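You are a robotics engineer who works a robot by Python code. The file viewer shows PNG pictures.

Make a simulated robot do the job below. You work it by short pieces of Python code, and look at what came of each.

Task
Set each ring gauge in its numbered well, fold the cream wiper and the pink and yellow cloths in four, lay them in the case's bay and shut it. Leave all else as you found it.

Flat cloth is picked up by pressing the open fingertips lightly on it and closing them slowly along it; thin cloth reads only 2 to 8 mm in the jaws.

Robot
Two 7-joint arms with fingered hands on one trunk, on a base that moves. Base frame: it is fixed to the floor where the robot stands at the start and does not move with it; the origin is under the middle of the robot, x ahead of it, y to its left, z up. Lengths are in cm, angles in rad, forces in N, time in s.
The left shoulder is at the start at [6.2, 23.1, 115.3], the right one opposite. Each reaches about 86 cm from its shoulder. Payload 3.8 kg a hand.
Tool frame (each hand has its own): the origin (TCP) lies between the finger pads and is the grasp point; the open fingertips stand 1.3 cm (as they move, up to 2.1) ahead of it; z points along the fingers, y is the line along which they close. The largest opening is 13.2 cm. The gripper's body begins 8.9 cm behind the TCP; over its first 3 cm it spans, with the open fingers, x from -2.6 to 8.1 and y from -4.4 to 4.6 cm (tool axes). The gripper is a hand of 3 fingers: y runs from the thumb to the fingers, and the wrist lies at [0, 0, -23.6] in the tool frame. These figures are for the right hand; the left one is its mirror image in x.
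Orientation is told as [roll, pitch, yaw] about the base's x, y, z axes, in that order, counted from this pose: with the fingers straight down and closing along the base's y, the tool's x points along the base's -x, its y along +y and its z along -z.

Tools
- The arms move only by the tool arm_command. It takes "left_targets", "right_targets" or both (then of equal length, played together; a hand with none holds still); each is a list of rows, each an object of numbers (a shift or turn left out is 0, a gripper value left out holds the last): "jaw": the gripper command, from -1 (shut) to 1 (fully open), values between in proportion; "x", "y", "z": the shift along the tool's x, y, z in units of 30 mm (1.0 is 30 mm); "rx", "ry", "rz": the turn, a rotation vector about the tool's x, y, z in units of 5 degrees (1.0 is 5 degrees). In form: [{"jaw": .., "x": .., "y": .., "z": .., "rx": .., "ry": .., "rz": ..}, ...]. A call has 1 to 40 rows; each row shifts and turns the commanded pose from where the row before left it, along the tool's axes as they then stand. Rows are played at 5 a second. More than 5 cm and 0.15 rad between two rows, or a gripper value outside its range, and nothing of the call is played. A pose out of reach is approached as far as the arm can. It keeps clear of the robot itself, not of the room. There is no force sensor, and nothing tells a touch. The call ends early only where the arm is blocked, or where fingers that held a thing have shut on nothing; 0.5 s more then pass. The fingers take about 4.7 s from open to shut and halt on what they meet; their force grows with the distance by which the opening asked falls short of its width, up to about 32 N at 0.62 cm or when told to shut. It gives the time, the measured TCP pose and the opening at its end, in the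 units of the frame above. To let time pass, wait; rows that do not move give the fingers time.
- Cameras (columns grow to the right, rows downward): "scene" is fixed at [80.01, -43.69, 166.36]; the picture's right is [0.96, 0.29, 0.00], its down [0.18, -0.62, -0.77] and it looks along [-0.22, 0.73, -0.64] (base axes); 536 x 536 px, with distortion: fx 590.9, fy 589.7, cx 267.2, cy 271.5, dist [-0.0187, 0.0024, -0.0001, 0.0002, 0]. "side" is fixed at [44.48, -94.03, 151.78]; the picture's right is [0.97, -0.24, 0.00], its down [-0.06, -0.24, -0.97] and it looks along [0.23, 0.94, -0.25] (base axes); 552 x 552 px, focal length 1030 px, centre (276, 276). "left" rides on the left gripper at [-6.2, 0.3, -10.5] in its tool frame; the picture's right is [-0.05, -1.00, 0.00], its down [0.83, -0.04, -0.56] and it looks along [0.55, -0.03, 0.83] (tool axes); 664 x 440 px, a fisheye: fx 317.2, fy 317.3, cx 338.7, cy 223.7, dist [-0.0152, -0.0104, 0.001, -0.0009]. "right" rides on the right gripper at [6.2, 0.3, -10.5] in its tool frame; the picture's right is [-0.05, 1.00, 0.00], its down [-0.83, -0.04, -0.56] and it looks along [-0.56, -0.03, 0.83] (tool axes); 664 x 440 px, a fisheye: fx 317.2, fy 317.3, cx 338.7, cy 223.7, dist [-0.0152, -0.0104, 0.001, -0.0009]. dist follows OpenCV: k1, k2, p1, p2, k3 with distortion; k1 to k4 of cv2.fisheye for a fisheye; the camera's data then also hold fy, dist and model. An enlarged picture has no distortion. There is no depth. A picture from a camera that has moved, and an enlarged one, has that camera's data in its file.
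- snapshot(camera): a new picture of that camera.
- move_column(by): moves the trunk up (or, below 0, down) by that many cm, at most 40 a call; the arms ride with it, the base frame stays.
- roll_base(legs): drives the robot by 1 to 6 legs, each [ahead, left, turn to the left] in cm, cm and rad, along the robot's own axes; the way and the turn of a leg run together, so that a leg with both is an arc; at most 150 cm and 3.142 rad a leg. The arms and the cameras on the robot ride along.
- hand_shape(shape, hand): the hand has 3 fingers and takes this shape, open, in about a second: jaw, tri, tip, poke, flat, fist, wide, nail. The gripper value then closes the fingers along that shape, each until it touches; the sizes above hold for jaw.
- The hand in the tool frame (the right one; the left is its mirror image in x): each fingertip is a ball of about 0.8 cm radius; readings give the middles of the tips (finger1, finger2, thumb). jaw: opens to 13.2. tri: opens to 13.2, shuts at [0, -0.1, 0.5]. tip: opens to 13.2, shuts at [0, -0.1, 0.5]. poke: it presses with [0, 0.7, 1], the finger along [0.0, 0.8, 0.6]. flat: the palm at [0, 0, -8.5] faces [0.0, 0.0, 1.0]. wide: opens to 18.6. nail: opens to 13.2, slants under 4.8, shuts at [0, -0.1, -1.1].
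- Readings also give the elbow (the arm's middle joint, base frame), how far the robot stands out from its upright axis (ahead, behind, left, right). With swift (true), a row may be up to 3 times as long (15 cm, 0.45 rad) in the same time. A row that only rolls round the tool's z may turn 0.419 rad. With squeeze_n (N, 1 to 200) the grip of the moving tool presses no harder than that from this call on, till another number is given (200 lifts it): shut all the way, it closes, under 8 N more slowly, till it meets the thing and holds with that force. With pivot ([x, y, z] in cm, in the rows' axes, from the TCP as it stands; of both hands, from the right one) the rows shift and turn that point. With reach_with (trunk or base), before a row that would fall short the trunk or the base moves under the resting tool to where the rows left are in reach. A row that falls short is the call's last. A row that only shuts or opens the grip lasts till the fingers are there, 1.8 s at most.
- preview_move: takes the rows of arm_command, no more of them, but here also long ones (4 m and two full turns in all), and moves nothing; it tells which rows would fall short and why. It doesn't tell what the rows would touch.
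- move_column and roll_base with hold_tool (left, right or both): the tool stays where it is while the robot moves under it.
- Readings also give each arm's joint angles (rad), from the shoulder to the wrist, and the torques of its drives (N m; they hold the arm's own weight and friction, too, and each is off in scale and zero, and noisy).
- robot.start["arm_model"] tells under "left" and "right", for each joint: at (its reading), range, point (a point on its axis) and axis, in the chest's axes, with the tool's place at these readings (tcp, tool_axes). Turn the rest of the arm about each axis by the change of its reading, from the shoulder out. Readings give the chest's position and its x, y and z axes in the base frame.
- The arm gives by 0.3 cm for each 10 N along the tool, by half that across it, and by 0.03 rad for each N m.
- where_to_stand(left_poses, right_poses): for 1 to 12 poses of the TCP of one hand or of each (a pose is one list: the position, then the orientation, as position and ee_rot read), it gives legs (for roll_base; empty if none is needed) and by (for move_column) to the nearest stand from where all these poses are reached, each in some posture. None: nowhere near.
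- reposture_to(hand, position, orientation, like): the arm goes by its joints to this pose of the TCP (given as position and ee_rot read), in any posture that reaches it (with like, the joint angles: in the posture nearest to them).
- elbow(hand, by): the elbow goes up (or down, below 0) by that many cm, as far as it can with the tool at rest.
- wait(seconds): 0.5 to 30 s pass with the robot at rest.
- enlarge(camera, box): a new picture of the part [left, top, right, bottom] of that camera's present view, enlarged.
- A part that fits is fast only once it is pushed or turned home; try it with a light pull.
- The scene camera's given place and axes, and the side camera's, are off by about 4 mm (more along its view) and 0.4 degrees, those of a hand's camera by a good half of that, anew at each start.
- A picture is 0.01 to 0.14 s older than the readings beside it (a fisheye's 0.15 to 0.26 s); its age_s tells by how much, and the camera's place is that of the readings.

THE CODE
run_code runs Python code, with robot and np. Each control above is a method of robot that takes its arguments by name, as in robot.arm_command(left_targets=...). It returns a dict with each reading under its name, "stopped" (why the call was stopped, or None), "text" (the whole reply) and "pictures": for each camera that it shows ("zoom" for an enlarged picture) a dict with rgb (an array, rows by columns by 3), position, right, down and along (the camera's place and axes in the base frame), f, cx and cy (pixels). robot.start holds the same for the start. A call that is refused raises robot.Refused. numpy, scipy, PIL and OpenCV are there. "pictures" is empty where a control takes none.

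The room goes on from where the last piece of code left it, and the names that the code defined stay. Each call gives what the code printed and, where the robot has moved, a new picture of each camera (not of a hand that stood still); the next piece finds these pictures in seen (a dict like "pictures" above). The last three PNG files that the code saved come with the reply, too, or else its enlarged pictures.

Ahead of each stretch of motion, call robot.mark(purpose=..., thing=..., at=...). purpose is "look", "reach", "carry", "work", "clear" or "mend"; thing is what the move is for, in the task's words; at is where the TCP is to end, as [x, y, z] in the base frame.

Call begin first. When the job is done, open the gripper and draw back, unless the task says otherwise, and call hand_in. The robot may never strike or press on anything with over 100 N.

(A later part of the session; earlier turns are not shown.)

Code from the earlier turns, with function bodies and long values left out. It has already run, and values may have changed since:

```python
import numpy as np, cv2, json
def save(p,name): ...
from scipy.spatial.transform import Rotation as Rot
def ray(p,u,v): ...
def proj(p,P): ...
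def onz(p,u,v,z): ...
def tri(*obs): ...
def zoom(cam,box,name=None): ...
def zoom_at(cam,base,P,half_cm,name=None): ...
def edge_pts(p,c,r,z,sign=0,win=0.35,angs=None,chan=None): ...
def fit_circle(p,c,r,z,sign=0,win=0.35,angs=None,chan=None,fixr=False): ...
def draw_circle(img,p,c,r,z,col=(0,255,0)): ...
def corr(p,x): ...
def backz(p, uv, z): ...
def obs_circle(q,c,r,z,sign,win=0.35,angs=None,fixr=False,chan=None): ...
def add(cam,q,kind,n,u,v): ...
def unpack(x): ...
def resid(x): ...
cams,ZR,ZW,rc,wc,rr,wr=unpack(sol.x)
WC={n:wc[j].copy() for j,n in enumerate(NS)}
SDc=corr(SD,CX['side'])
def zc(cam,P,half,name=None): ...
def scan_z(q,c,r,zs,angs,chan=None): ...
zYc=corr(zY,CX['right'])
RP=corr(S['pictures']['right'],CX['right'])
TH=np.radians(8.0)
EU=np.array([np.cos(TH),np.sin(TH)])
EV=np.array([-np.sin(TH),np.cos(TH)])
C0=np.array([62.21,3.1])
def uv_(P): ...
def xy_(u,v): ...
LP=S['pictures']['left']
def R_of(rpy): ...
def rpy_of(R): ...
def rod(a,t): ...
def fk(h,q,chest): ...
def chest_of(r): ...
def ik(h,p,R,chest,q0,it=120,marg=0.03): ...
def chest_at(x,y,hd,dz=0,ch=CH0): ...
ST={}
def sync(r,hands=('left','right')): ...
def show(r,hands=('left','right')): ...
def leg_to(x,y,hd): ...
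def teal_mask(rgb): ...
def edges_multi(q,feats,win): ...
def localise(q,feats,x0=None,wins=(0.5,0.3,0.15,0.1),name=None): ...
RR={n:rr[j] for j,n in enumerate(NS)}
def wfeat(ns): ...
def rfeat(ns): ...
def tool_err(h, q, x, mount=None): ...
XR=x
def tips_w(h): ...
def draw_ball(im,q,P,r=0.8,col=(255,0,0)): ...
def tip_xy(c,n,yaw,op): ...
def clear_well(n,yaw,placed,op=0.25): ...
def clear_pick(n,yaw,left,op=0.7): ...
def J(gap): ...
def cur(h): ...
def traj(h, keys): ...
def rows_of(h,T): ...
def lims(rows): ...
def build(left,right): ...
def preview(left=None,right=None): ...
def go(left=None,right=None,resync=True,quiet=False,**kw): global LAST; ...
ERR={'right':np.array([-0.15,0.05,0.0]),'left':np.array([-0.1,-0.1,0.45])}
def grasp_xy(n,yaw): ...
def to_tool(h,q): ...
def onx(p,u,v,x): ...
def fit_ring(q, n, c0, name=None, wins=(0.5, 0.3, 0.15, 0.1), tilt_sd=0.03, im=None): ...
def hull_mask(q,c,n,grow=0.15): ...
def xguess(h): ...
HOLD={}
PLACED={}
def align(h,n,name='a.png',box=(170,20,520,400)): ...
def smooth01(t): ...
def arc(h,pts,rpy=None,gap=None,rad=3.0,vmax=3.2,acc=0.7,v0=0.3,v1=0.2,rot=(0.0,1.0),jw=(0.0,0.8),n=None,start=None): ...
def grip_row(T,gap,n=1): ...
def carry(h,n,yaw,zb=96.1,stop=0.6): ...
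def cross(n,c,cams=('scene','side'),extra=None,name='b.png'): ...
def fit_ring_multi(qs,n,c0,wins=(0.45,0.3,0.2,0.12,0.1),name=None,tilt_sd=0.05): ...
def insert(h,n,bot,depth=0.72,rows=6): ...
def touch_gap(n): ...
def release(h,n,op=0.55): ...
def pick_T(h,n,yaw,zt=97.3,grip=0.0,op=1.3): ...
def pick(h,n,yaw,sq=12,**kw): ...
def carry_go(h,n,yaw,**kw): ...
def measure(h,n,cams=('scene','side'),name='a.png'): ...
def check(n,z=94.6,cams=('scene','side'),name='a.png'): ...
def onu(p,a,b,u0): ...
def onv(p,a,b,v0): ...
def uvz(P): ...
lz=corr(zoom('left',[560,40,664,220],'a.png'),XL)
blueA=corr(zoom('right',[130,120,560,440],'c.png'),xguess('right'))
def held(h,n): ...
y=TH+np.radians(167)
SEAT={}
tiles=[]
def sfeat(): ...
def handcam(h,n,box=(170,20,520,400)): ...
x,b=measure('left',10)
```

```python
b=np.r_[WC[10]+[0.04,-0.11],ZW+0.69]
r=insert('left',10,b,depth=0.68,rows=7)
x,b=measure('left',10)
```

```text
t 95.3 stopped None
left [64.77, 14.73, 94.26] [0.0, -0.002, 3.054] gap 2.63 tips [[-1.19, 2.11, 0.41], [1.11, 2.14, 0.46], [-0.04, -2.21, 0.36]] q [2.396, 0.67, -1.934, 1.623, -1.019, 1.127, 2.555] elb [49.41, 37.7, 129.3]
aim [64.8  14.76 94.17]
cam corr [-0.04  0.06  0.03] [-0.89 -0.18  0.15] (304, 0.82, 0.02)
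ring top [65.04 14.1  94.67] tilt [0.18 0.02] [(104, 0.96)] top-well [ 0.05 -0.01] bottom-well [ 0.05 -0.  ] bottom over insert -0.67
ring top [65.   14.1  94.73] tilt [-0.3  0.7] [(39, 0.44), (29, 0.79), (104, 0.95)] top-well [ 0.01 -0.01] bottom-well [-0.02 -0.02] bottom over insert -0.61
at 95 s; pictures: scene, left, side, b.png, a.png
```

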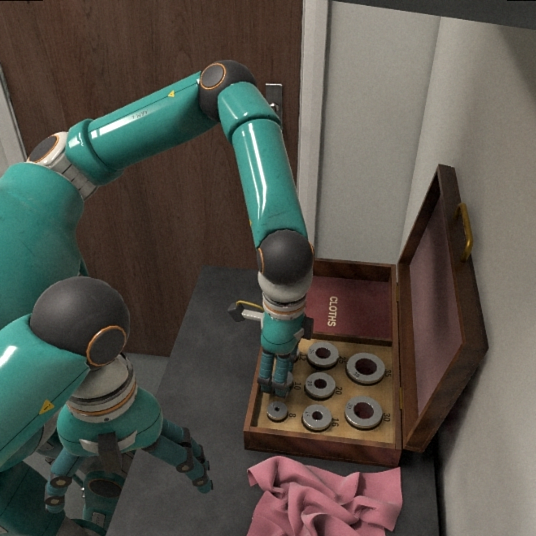

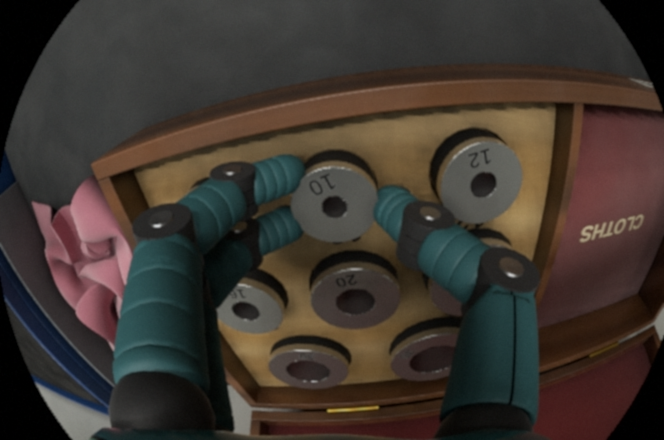

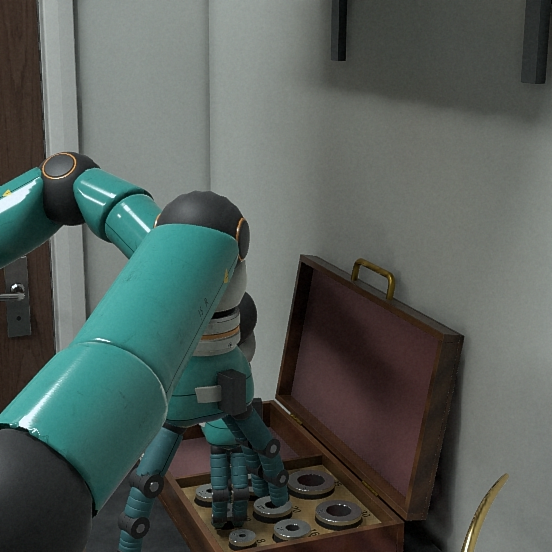

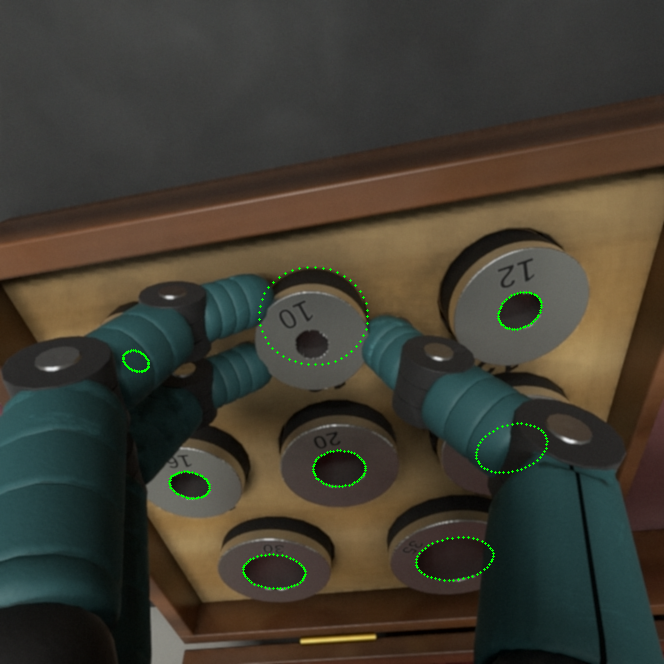

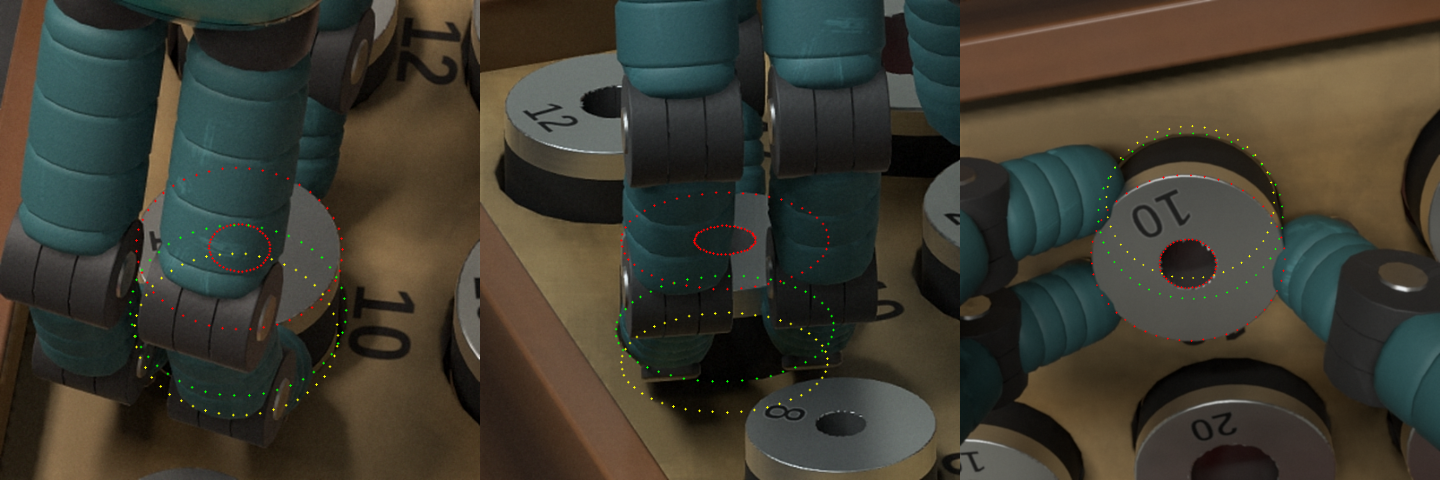

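```python
xg=xguess('right'); xg[3:]=Rot.from_matrix(R_of(ST['right_ee_rot'])).apply(R_of([0,0,0.119]).T@XR[3:])
MROT={'right':R_of([0,0,0.119]).T@XR[3:],'left':np.zeros(3)}
bA=corr(zoom('right',[200,290,460,440],'a.png'),xg)
bB=corr(zoom('right',[200,140,480,400],'b.png'),xg)
bC=corr(zoom('right',[400,0,640,200],'c.png'),xg)
```

```text
at 95 s; pictures: a.png, b.png, c.png
```

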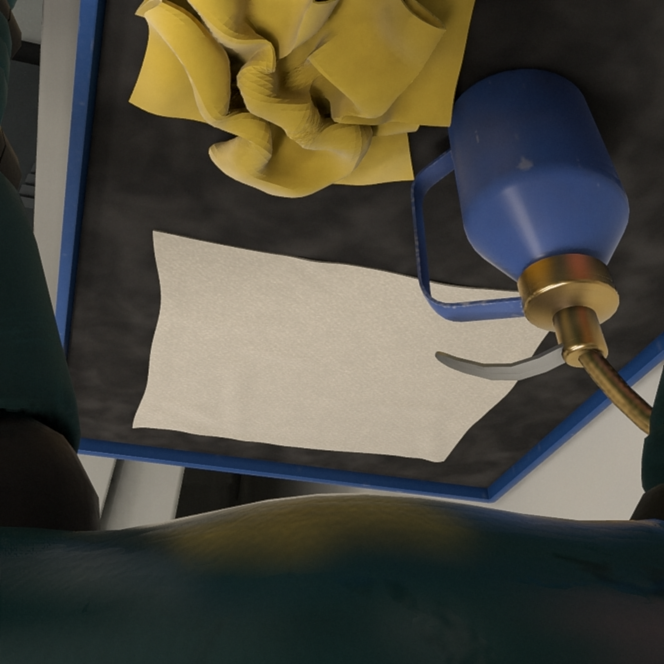

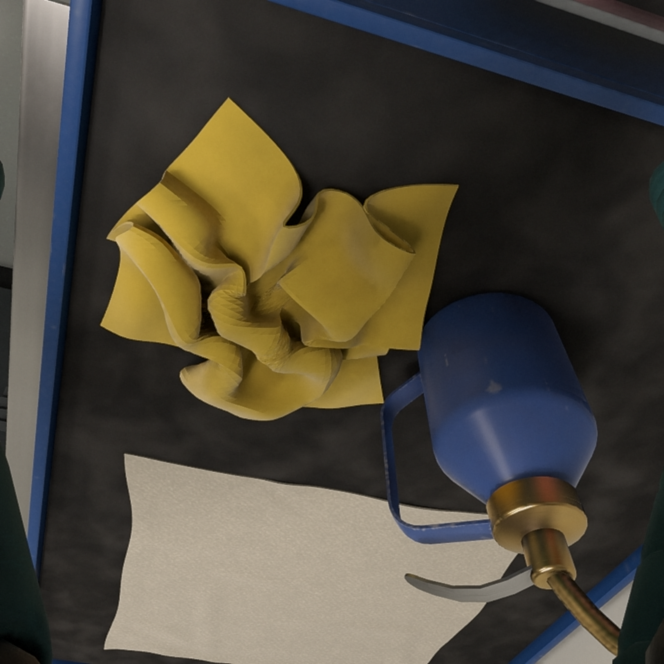

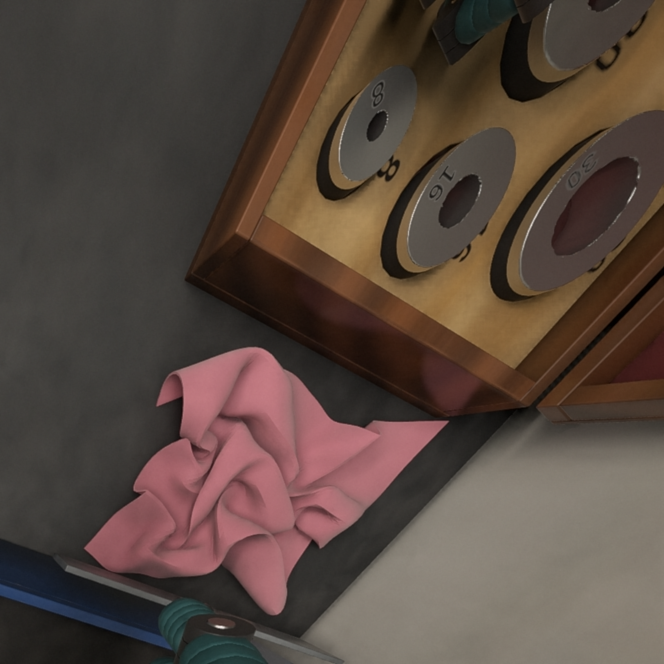

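```python
def T3(*o):
    P,e=tri(*o); return uvz(P),e
print('wiper near-left',T3((bA,153,231),(zYc,52,186)))
print('yellow corner a',T3((bB,100,325),(zYc,126,148)),'corner b',T3((bB,229,98),(lz,479,524)))
print('cab back right',T3((bA,489,498),(zYc,190,340)))
print('spout tip', T3((SDc,507,474),(zYc,172,444)))
print('blue corner front-left', T3((blueA,190,83),(lz,404,578)))
def ortho(pics,z,u0,u1,v0,v1,s=12,grid=5):
    us=np.arange(u1,u0,-1/s); vs=np.arange(v1,v0,-1/s); V,U=np.meshgrid(vs,us)
    P=np.c_[C0+U.reshape(-1,1)*EU+V.reshape(-1,1)*EV,np.full(U.size,z)]
    out=np.zeros((*U.shape,3),np.uint8)
    for p in pics:
        uv=proj(p,P).astype(np.float32); H,W=p['rgb'].shape[:2]
        ok=(uv[:,0]>=0)&(uv[:,0]<W-1)&(uv[:,1]>=0)&(uv[:,1]<H-1)&((P-p['position'])@p['along']>0)
        im=cv2.remap(p['rgb'],uv[:,0].reshape(U.shape),uv[:,1].reshape(U.shape),cv2.INTER_LINEAR)
        m=ok.reshape(U.shape)
        if p is not pics[0]: m&=~teal_mask(im)
        out[m]=im[m]
    if grid:
        ov=out.copy()
        for u in np.arange(np.ceil(u0/grid)*grid,u1,grid):
            y=int((u1-u)*s); cv2.line(ov,(0,y),(out.shape[1],y),(0,255,255),1)
        for v in np.arange(np.ceil(v0/grid)*grid,v1,grid):
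            x=int((v1-v)*s); cv2.line(ov,(x,0),(x,out.shape[0]),(0,255,255),1)
        out=(0.72*out+0.28*ov).astype(np.uint8)
        for u in np.arange(np.ceil(u0/grid)*grid,u1,grid): cv2.putText(out,'%g'%u,(2,int((u1-u)*s)-2),0,0.4,(0,255,0),1)
        for v in np.arange(np.ceil(v0/grid)*grid,v1,grid): cv2.putText(out,'%g'%v,(int((v1-v)*s)+2,12),0,0.4,(0,255,0),1)
    return out
RF=corr(robot.snapshot(camera='right')['pictures']['right'],xg)
save(ortho([RF,bB,bA],95.5,-22,35,-100,-15),'a.png')
save(ortho([RF,bC],90.3,-18,30,-25,5,s=16),'b.png')
```

```text
wiper near-left (array([-11.55, -52.31,  96.2 ]), [0.07, 0.07])
yellow corner a (array([-14.34, -40.68,  96.26]), [0.07, 0.07]) corner b (array([-10.47, -25.11,  96.4 ]), [0.03, 0.03])
cab back right (array([ 29.33, -88.92,  96.49]), [0.06, 0.06])
spout tip (array([  6.29, -39.67, 114.03]), [6.85, 6.85])
blue corner front-left (array([-16.79, -19.7 ,  97.59]), [0.01, 0.01])
at 95 s; pictures: a.png, b.png
```

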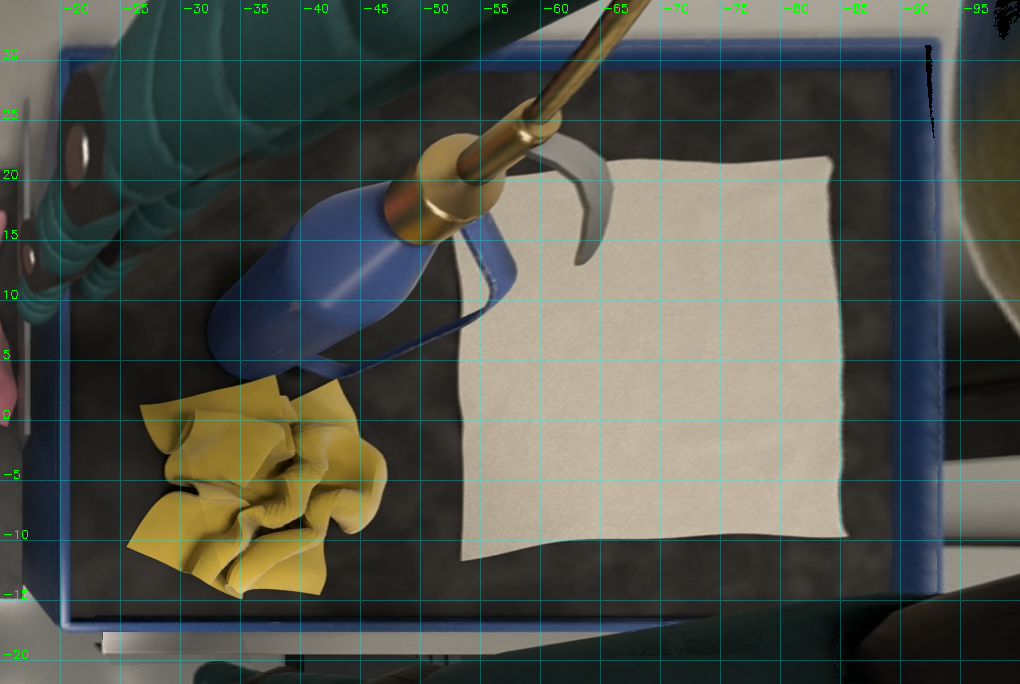

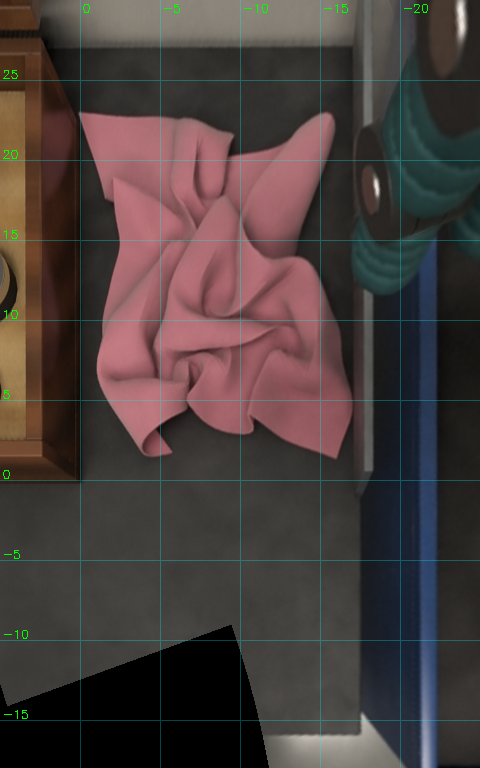

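```python
for nm,(a,b) in dict(f1=(5,186),f2=(60,203),f3=(105,218),f4=(185,250)).items(): print(nm,uvz(onz(RF,a,b,0)))
for nm,(a,b) in dict(f1=(40,50),f2=(65,130),f3=(75,170)).items(): print(nm,uvz(onz(RP,a,b,0)))
for nm,(a,b) in dict(f1=(612,130),f2=(597,215)).items(): print(nm,uvz(onz(LP,a,b,0)))
m1=corr(zoom('right',[0,170,260,440],'a.png'),xg)
big=cv2.resize(RF['rgb'],None,fx=2,fy=2,interpolation=cv2.INTER_CUBIC); big=(255*(big/255.)**0.6).astype(np.uint8); save(big,'b.png')
big=cv2.resize(LP['rgb'],None,fx=2,fy=2,interpolation=cv2.INTER_CUBIC); big=(255*(big/255.)**0.6).astype(np.uint8); save(big,'c.png')
```

```text
f1 [-229.67 -133.78    0.  ]
f2 [-153.76 -128.64    0.  ]
f3 [-112.85 -127.7     0.  ]
f4 [ -58.52 -132.39    0.  ]
f1 [ -77.09 -135.83   -0.  ]
f2 [ -30.64 -133.74    0.  ]
f3 [  -9.75 -138.69    0.  ]
f1 [ -60.3 -134.3    0. ]
f2 [-120.06 -142.01    0.  ]
at 95 s; pictures: a.png, b.png, c.png
```

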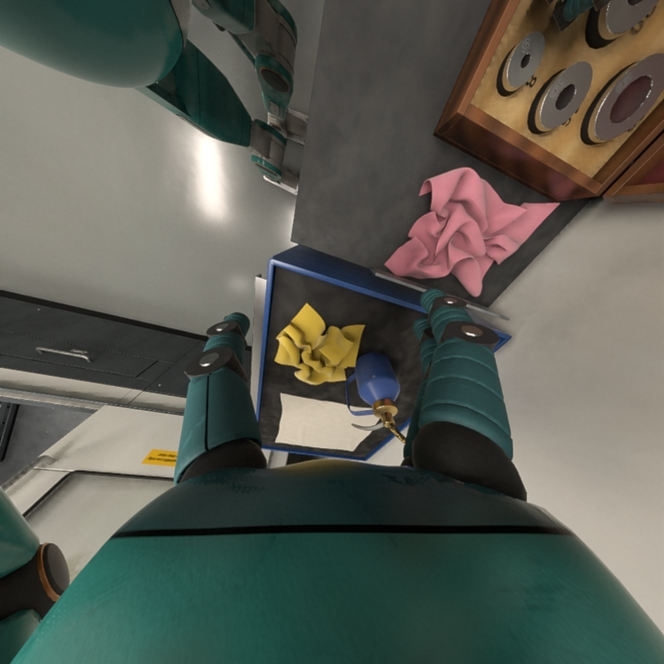

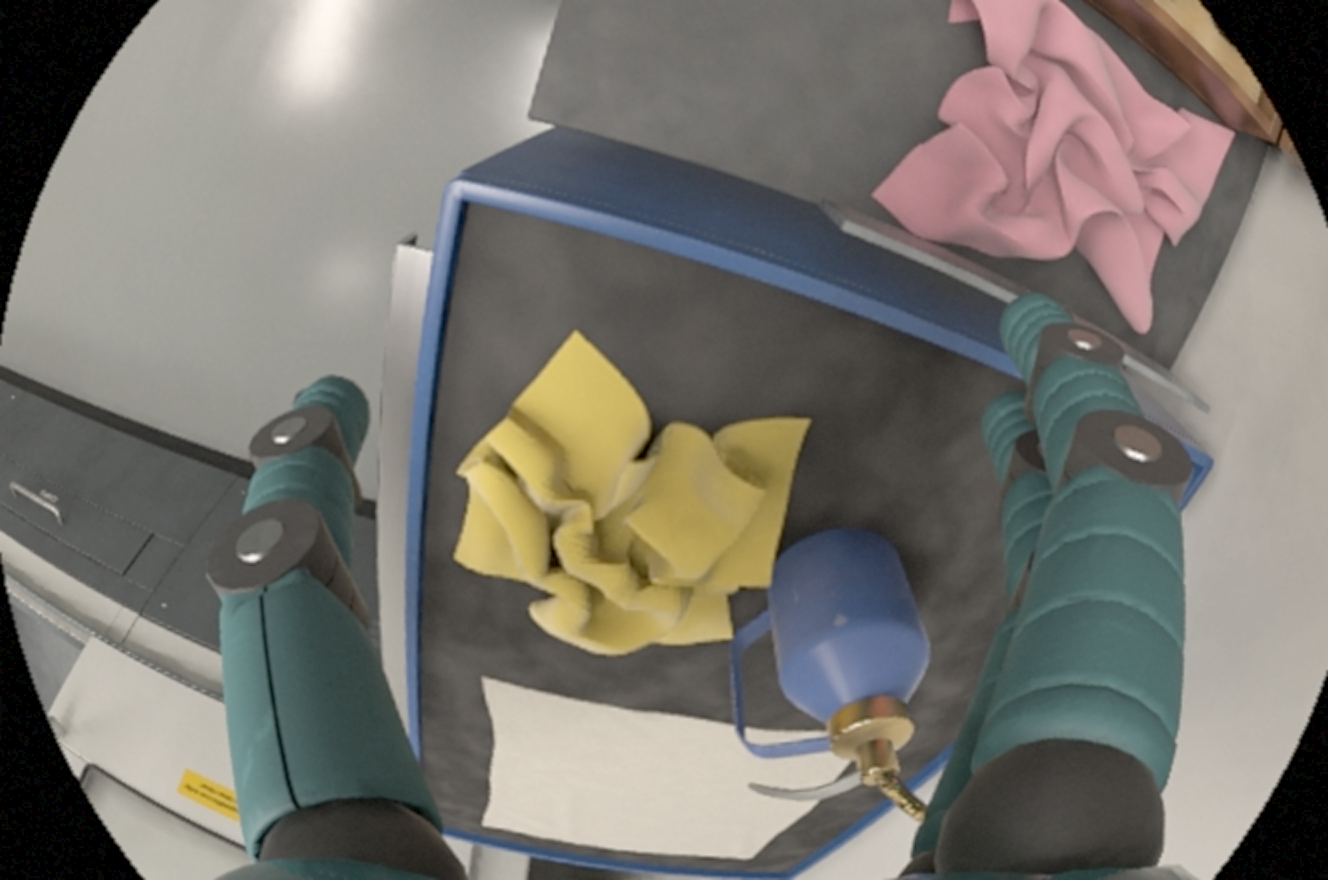

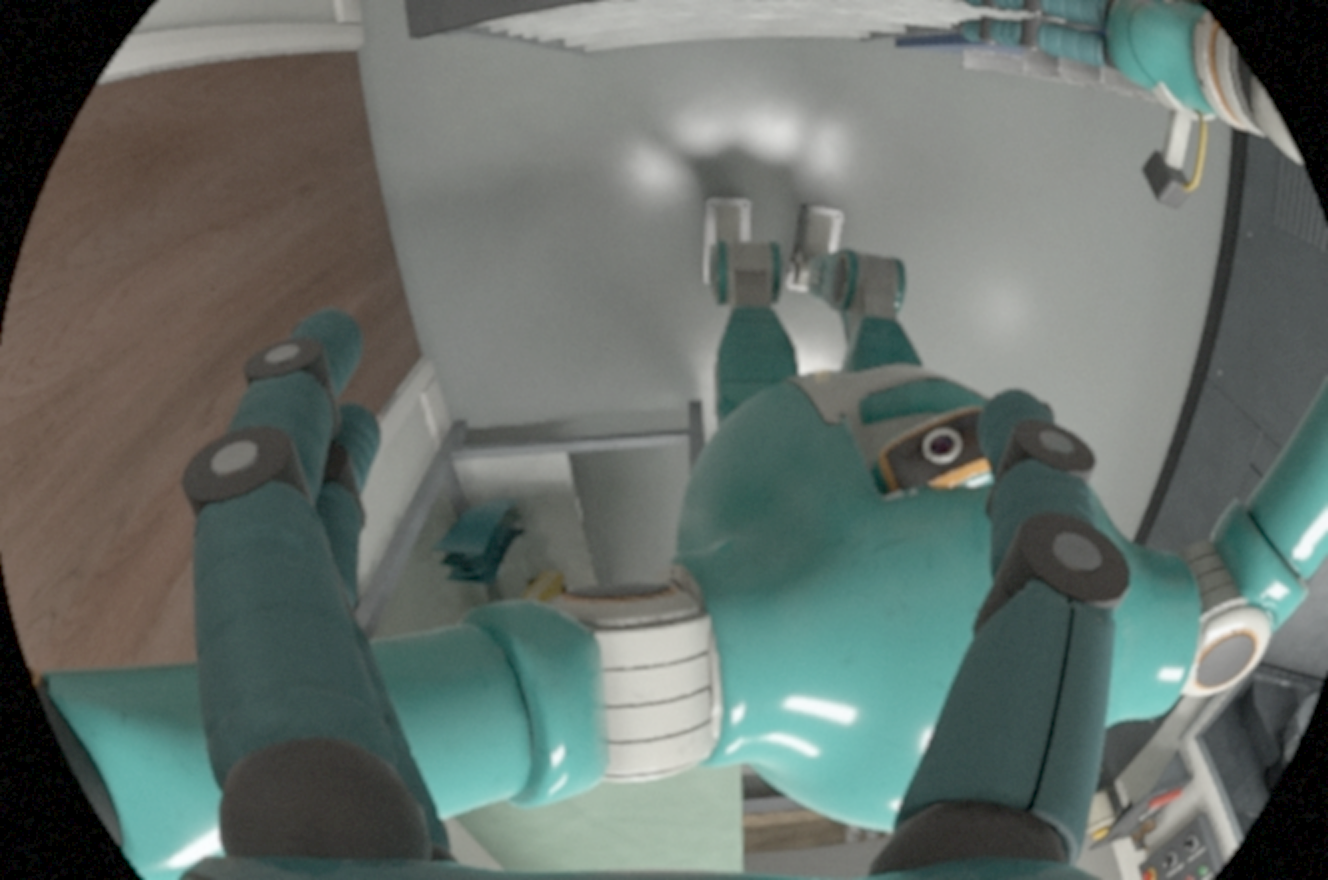

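```python
def W(u,v,z): return np.r_[xy_(u,v),z]
Y90=TH+np.pi/2
chB=chest_at(*xy_(-45.3,-64),TH)
for h,q0,vv in (('left',ST['left_joint angles'],-54.5),('right',[1.9,0.7,-1.2,1.4,1.6,-1.7,-1.7],-81.5)):
    for u,z in ((19.5,96.5),(5,110),(-9,98),(-11,110)):
        q,e,pt=ik(h,W(u,vv,z),R_of([0,0,Y90]),chB,q0); print(h,u,z,round(e,1),q,uvz(pt[3]))
c=cur('left')
TL=arc('left',[np.r_[c[:2],101],W(-9,22,109)],Y90,gap=4.6,rad=4,rot=(0.2,1.0),jw=(0.3,1),n=28)
TR=arc('right',[W(-9,-6,109)],Y90,gap=4.6,n=31,jw=(0,0.8))
preview(left=TL,right=TR)
```

```text
left 19.5 96.5 0.0 [ 2.12  0.56 -1.71  0.75 -1.14  1.51  0.58] [ -6.82 -40.32 120.79]
left 5 110 0.0 [ 2.44  0.95 -1.67  1.5  -1.01  1.58  1.  ] [-13.17 -30.82 131.83]
left -9 98 0.0 [ 2.2   1.09 -1.52  2.2  -1.24  1.37  1.53] [-12.93 -25.26 126.49]
left -11 110 0.0 [ 2.44  1.15 -1.42  2.09 -0.94  1.56  1.47] [-16.45 -25.14 132.08]
right 19.5 96.5 0.0 [ 2.    0.75 -1.47  0.88  1.79 -1.58 -2.59] [ -7.31 -94.75 119.12]
right 5 110 0.0 [ 2.38  1.13 -1.63  1.57  2.07 -1.63 -2.23] [ -15.2  -103.32  130.32]
right -9 98 0.0 [ 2.11  1.35 -1.47  2.29  1.89 -1.43 -1.77] [ -17.65 -109.96  124.78]
right -11 110 0.0 [ 2.41  1.39 -1.42  2.18  2.19 -1.63 -1.83] [ -20.82 -109.54  130.21]
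{'left_targets': (31, array([1.43, 0.09])), 'right_targets': (31, array([0.8 , 0.14]))}
every row is in reach
left fingertips at the last pose, as now bent (base frame): [[47.9, 24.4, 108.5], [48.3, 22.0, 108.5], [52.4, 23.8, 108.6]]
right fingertips at the last pose, as now bent (base frame): [[47.0, -6.3, 108.5], [46.6, -3.9, 108.5], [61.6, -3.1, 108.5]]
at 95 s; pictures: scene, side
```

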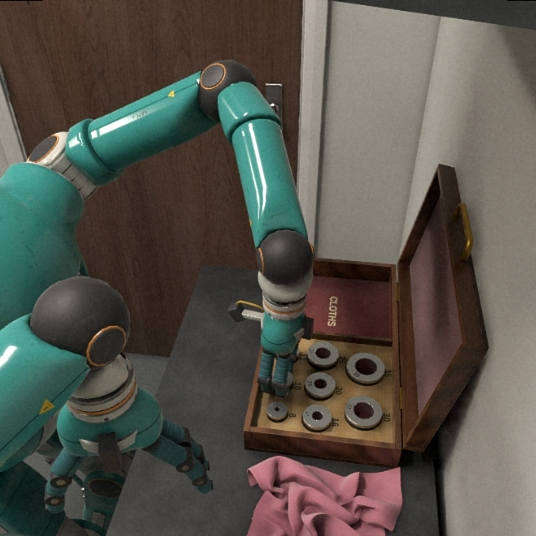

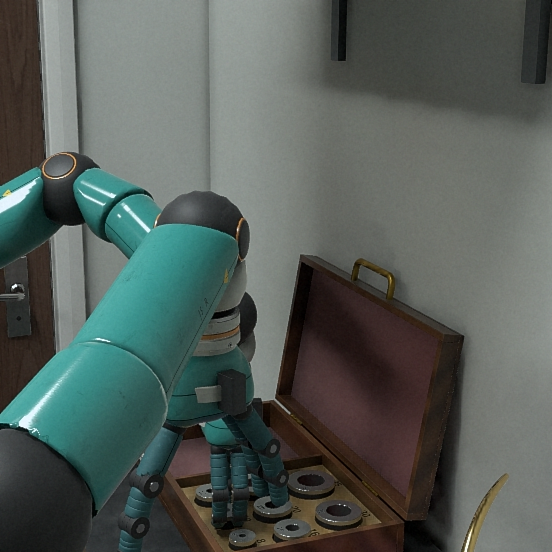

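```python
release('left',10,op=0.45)
c=cur('left')
TL=arc('left',[np.r_[c[:2],101],W(-9,22,109)],Y90,gap=4.6,rad=4,rot=(0.22,1.0),jw=(0.3,1),n=28)
robot.mark(purpose='clear',thing='ring gauge 10',at=list(map(float,TL[-1,:3])))
r=go(left=TL,right=TR)
q=zc('scene',[*WC[10],94.3],4); c,rr_,i=fit_circle(q,WC[10],0.5,94.34,sign=1,win=0.25); print('ring 10 off',c-WC[10],rr_,i); SEAT[10]=c
zoom('scene',[240,320,410,450],'a.png');
```

```text
released, gap 3.26
t 102.9 stopped None
left [50.14, 23.59, 108.99] [-0.003, -0.004, 1.714] gap 4.37 tips [[-1.25, 3.0, 0.64], [1.22, 3.1, 0.59], [-0.05, -3.18, 0.42]] q [2.529, 1.199, -1.585, 2.14, -0.934, 1.477, 1.412] elb [38.89, 51.2, 133.8]
right [54.09, -4.09, 108.95] [0.003, 0.0, 1.705] gap 4.62 tips [[1.23, 3.09, 0.43], [-1.15, 3.09, 0.53], [0.02, -3.26, 0.41]] q [1.944, 1.251, -0.888, 2.168, 2.082, -1.847, -1.67] elb [52.6, -32.41, 123.1]
ring 10 off [-0.02  0.08] 0.49827460444757504 1.0
at 103 s; pictures: scene, right, left, side, a.png
```

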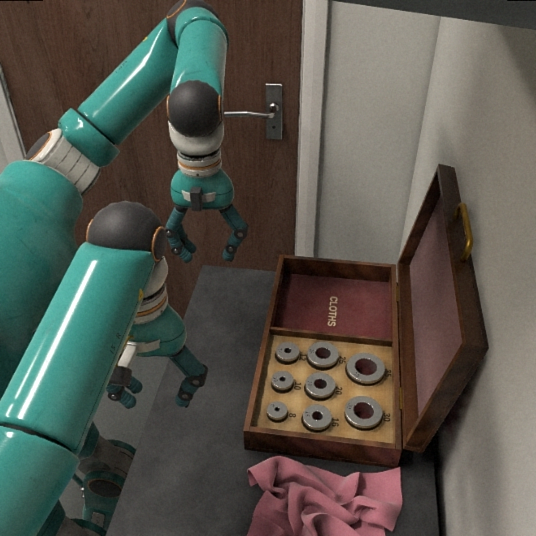

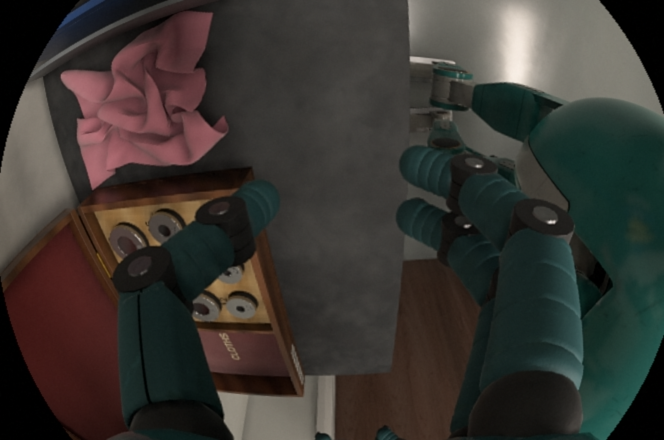

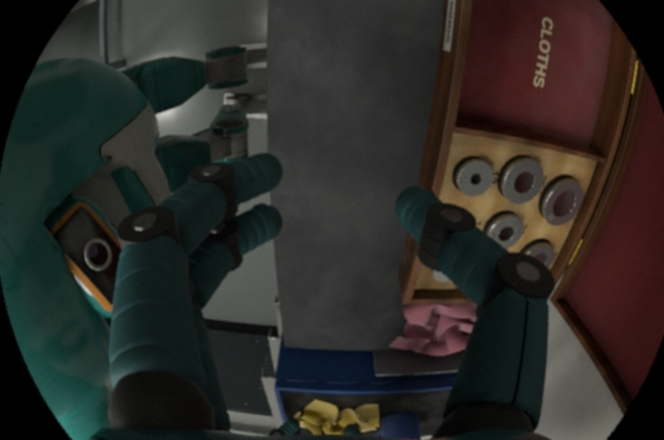

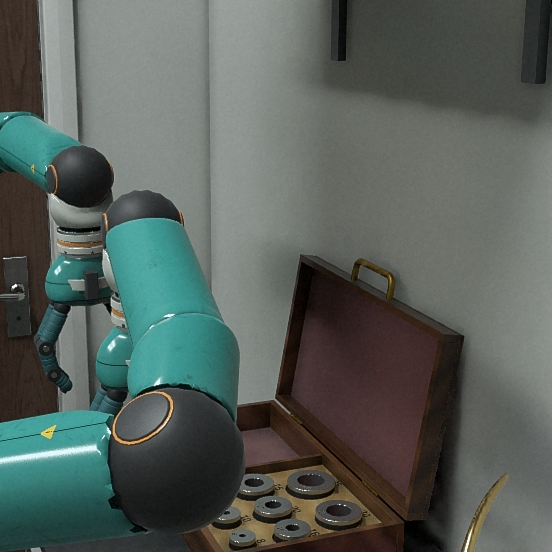

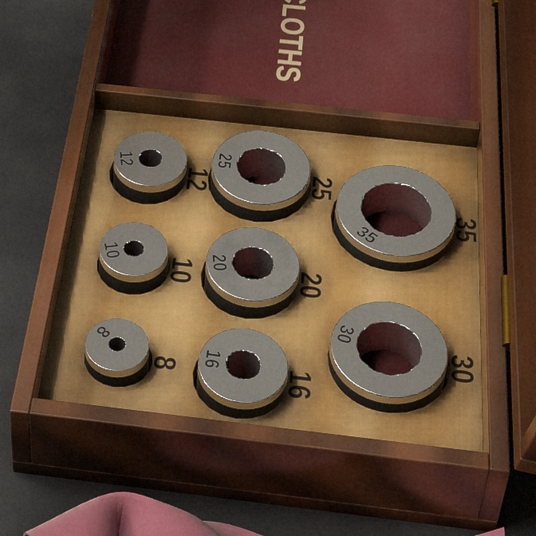

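```python
def hcorr(h):
    x=xguess(h); x[3:]=R_of(ST[h+'_ee_rot'])@MROT[h]; return x
def hz(h,box,name=None): return corr(zoom(h,box,name),hcorr(h))
pinkC=hz('right',[40,0,250,210],'a.png')
print('lever tip',T3((bB,405,577),(zYc,172,444)))
print('handle upper bend',T3((bB,405,530),(zYc,212,396)))
print('handle lower bend',T3((bB,386,402),(zYc,290,286)))
print(ST['stands out'],uv_(ST['robot x, y, heading']))
```

```text
lever tip (array([  2.13, -39.23, 107.98]), [0.06, 0.06])
handle upper bend (array([  2.35, -39.19, 105.89]), [0.07, 0.07])
handle lower bend (array([  1.42, -38.19,  99.71]), [0.07, 0.07])
[42.0, 28.0, 47.0, 51.0] [-43.78  10.85]
at 103 s; pictures: a.png
```

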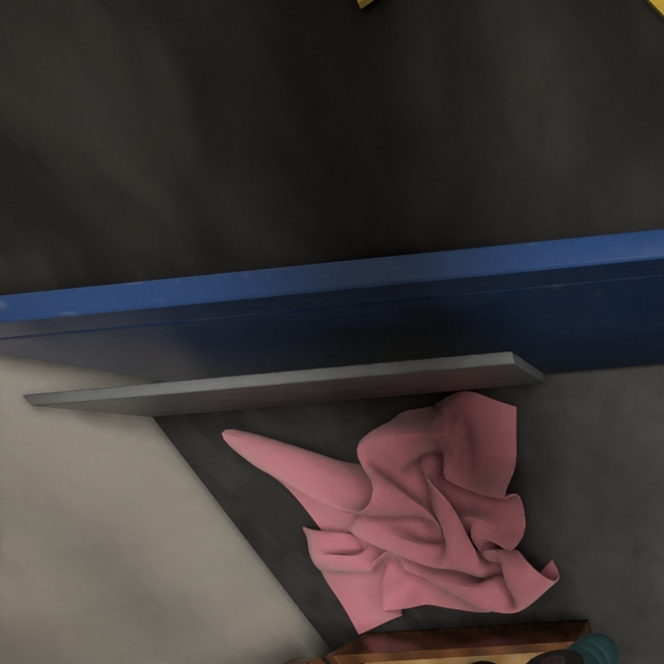

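```python
def legs_to(pts):
    out=[]; keep=list(ST['robot x, y, heading'])
    for u,v in pts:
        x,y=xy_(u,v); out.append(leg_to(x,y,TH)); ST['robot x, y, heading']=[x,y,TH]
    ST['robot x, y, heading']=keep; return out
def base(pts,**kw):
    r=robot.roll_base(legs=legs_to(pts),**kw); sync(r); show(r); b=r['robot x, y, heading']; print('base uv',uv_(b),'heading',round(np.degrees(b[2]),2),'out',r['stands out']); return r
robot.mark(purpose='reach',thing='cream wiper',at=list(map(float,W(19,-81,96.5))))
r=base([(-45.6,-10),(-45.6,-64)])
```

```text
t 110.0 stopped None
left [58.77, -50.32, 109.03] [-0.004, -0.004, 1.728] gap 4.37 tips [[-1.25, 3.0, 0.64], [1.22, 3.1, 0.59], [-0.05, -3.18, 0.42]] q [2.529, 1.199, -1.585, 2.14, -0.934, 1.477, 1.412] elb [47.11, -22.8, 133.8]
right [63.14, -77.92, 108.97] [0.003, 0.0, 1.718] gap 4.62 tips [[1.23, 3.09, 0.43], [-1.15, 3.09, 0.53], [0.02, -3.26, 0.41]] q [1.946, 1.251, -0.89, 2.168, 2.082, -1.847, -1.669] elb [61.99, -106.2, 123.08]
base uv [-45.32 -63.7 ] heading 7.91 out [42.0, 28.0, 47.0, 51.0]
at 110 s; pictures: scene, right, left, side
```

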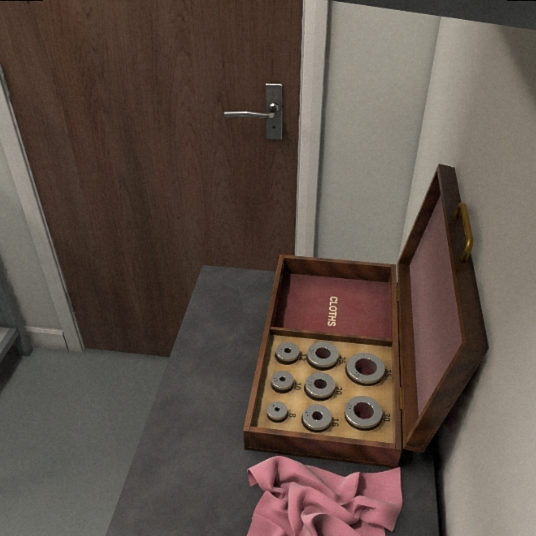

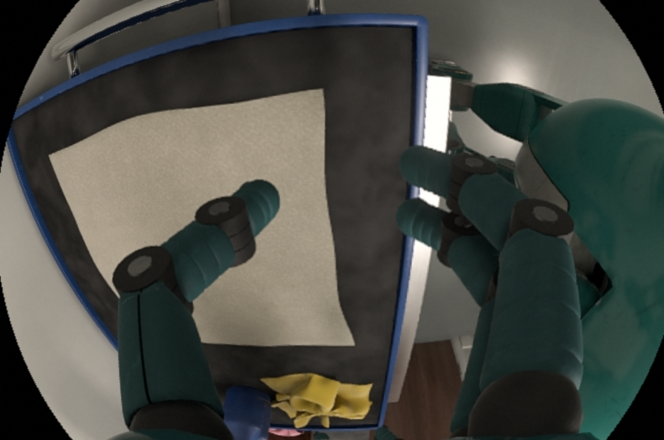

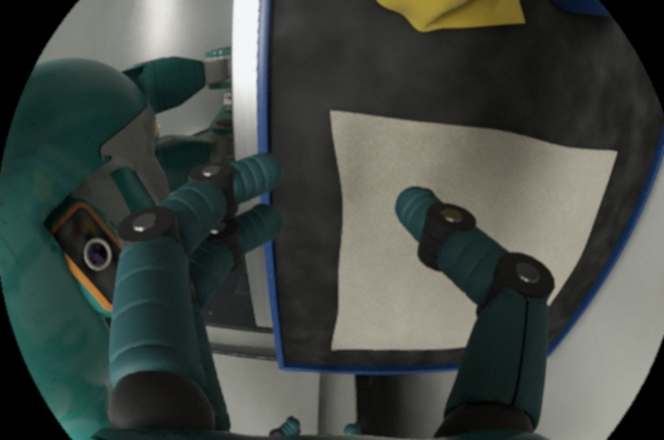

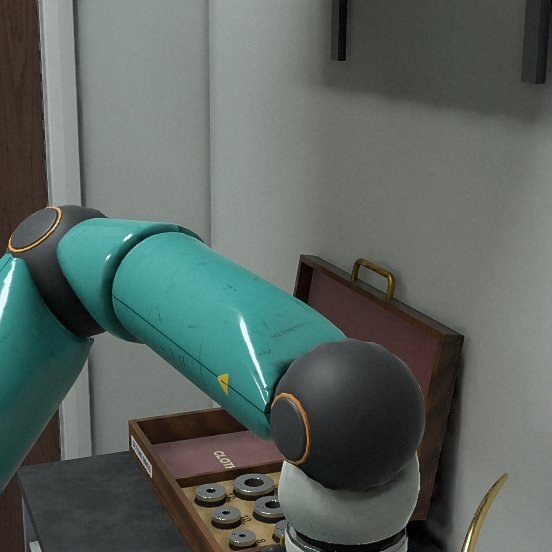

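```python
ERR['left']=np.array([0.3,-0.35,0.38]); ERR['right']=np.array([-0.1,0.08,0.0])
def hcorr(h):
    x=xguess(h); x[3:]=R_of(ST[h+'_ee_rot'])@MROT[h]
    if h=='left': x[3:]+=np.radians([-0.45,0,0.15])
    return x
def full(h): return corr(robot.snapshot(camera=h)['pictures'][h],hcorr(h))
FR,FL=full('right'),full('left')
def refine_corner(p,u,v,w=5):
    g=cv2.cvtColor(p['rgb'],cv2.COLOR_RGB2GRAY).astype(np.float32)
    c=cv2.cornerSubPix(g,np.array([[[u,v]]],np.float32),(w,w),(-1,-1),(3,40,0.01))[0,0]; return float(c[0]),float(c[1])
cr=dict(nr=(324,89),fr=(50,156),nl=(354,345)); cl=dict(nl=(331,111),fl=(617,151),nr=(332,349))
for k in ('nr','nl'):
    a=refine_corner(FR,*cr[k]); b=refine_corner(FL,*cl[k]); print(k,a,b,T3((FR,*a),(FL,*b)))
print('fr',T3((FR,*refine_corner(FR,*cr['fr'])),(bA,443,461)),uvz(onz(FR,*refine_corner(FR,*cr['fr']),96.2)))
print('fl',uvz(onz(FL,*refine_corner(FL,*cl['fl']),96.2)))
a=ortho([FR],96.2,-20,32,-92,-44); b=ortho([FL],96.2,-20,32,-92,-44); save(np.hstack([a,b]),'a.png')
hz('right',[250,20,460,230],'b.png');
```

```text
nr (322.2479248046875, 88.14734649658203) (331.18157958984375, 349.9997863769531) (array([ -9.42, -82.46,  96.45]), [0.06, 0.06])
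nl (354.5669860839844, 345.1310119628906) (329.70599365234375, 110.21907806396484) (array([-11.34, -52.24,  96.35]), [0.08, 0.08])
fr (array([ 20.72, -81.13,  96.49]), [0.04, 0.04]) [ 21.05 -81.07  96.2 ]
fl [ 19.52 -50.91  96.2 ]
at 110 s; pictures: a.png, b.png
```

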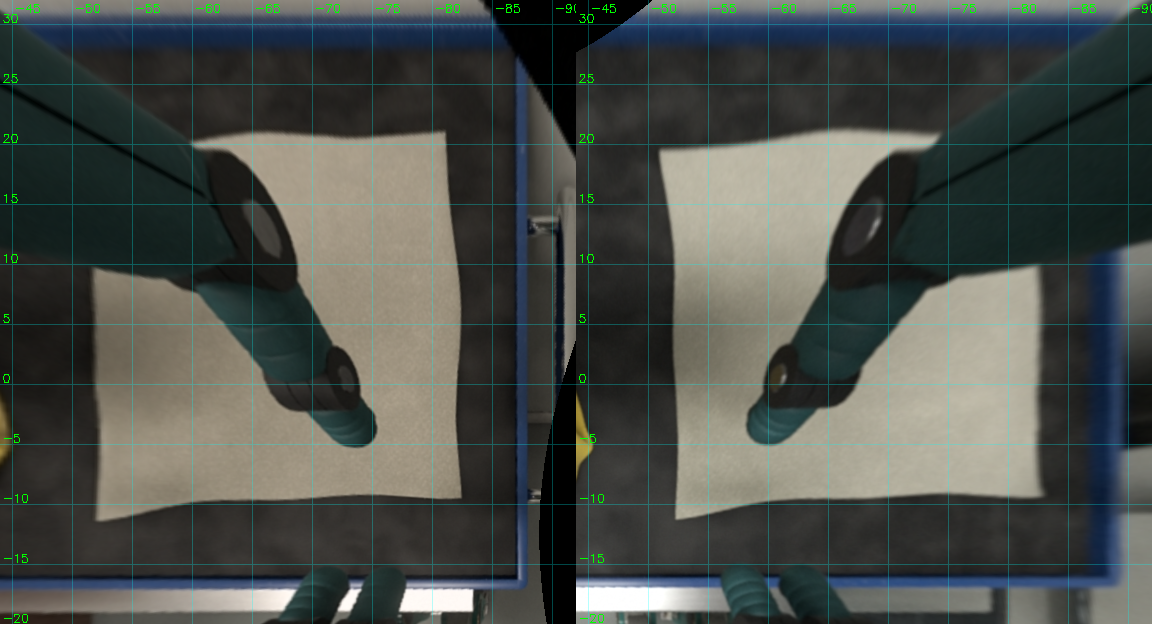

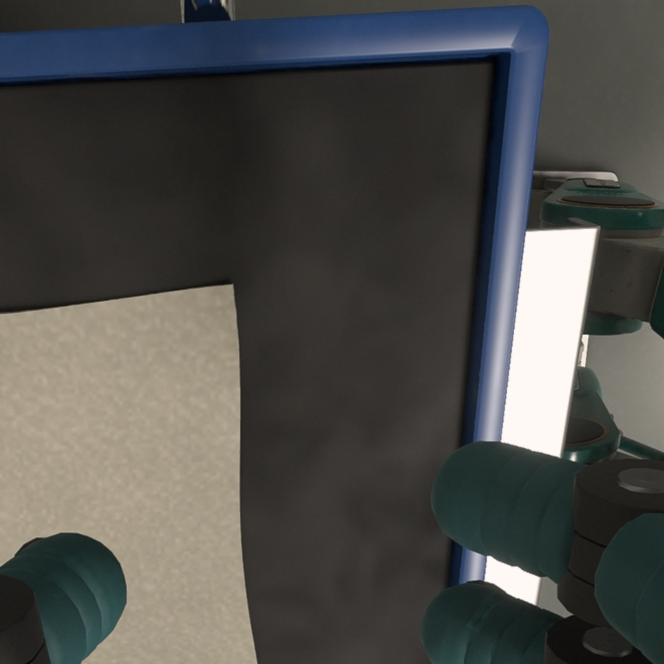

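```python
WC4=dict(nl=np.array([-11.34,-52.24]),nr=np.array([-9.42,-82.46]),fr=np.array([20.8,-81.1]),fl=np.array([19.4,-51.0]))
G0=3.0
tL=WC4['fl']+[0.1-0.3-2.35,-2.0]; tR=WC4['fr']+[-0.1-0.3-2.35,1.8]
PL=W(*tL,99.0)-ERR['left']; PR=W(*tR,99.0)-ERR['right']
TL=arc('left',[PL+np.r_[-EU*4,4.5],PL],Y90,gap=G0,rad=5,n=17); TR=arc('right',[PR+np.r_[-EU*4,4.5],PR],Y90,gap=G0,rad=5,n=17)
TL=np.vstack([TL,TL[-1:],TL[-1:]])
preview(left=TL,right=TR)
robot.mark(purpose='reach',thing='cream wiper',at=list(map(float,PR-[0,0,1.5])))
FR0,FL0=FR,FL
r=go(left=TL,right=TR)
FR,FL=full('right'),full('left')
a=hz('right',[200,60,480,300]); b=hz('left',[200,60,480,300]); zRr,zLl=a,b
save(np.hstack([a['rgb'],b['rgb']]),'a.png')
```

```text
{'left_targets': (19, array([2.65, 0.  ])), 'right_targets': (19, array([2.71, 0.  ]))}
every row is in reach
left fingertips at the last pose, as now bent (base frame): [[82.8, -45.9, 98.0], [83.0, -48.3, 98.0], [89.1, -46.2, 98.2]]
right fingertips at the last pose, as now bent (base frame): [[88.3, -74.6, 98.5], [87.9, -72.2, 98.5], [94.3, -72.5, 98.6]]
t 113.9 stopped None
left [85.92, -46.66, 98.6] [-0.003, -0.001, 1.716] gap 2.92 tips [[-1.28, 2.32, 0.63], [1.22, 2.3, 0.43], [0.03, -2.28, 0.41]] q [2.143, 0.712, -1.688, 1.021, -1.157, 1.485, 0.71] elb [59.28, -33.01, 123.49]
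right [91.17, -72.95, 99.01] [0.002, 0.004, 1.71] gap 3.03 tips [[1.22, 2.25, 0.51], [-1.22, 2.25, 0.49], [0.02, -2.41, 0.43]] q [1.916, 0.74, -1.204, 0.956, 1.599, -1.726, -2.498] elb [68.29, -91.5, 118.08]
at 114 s; pictures: scene, right, left, side, a.png
```

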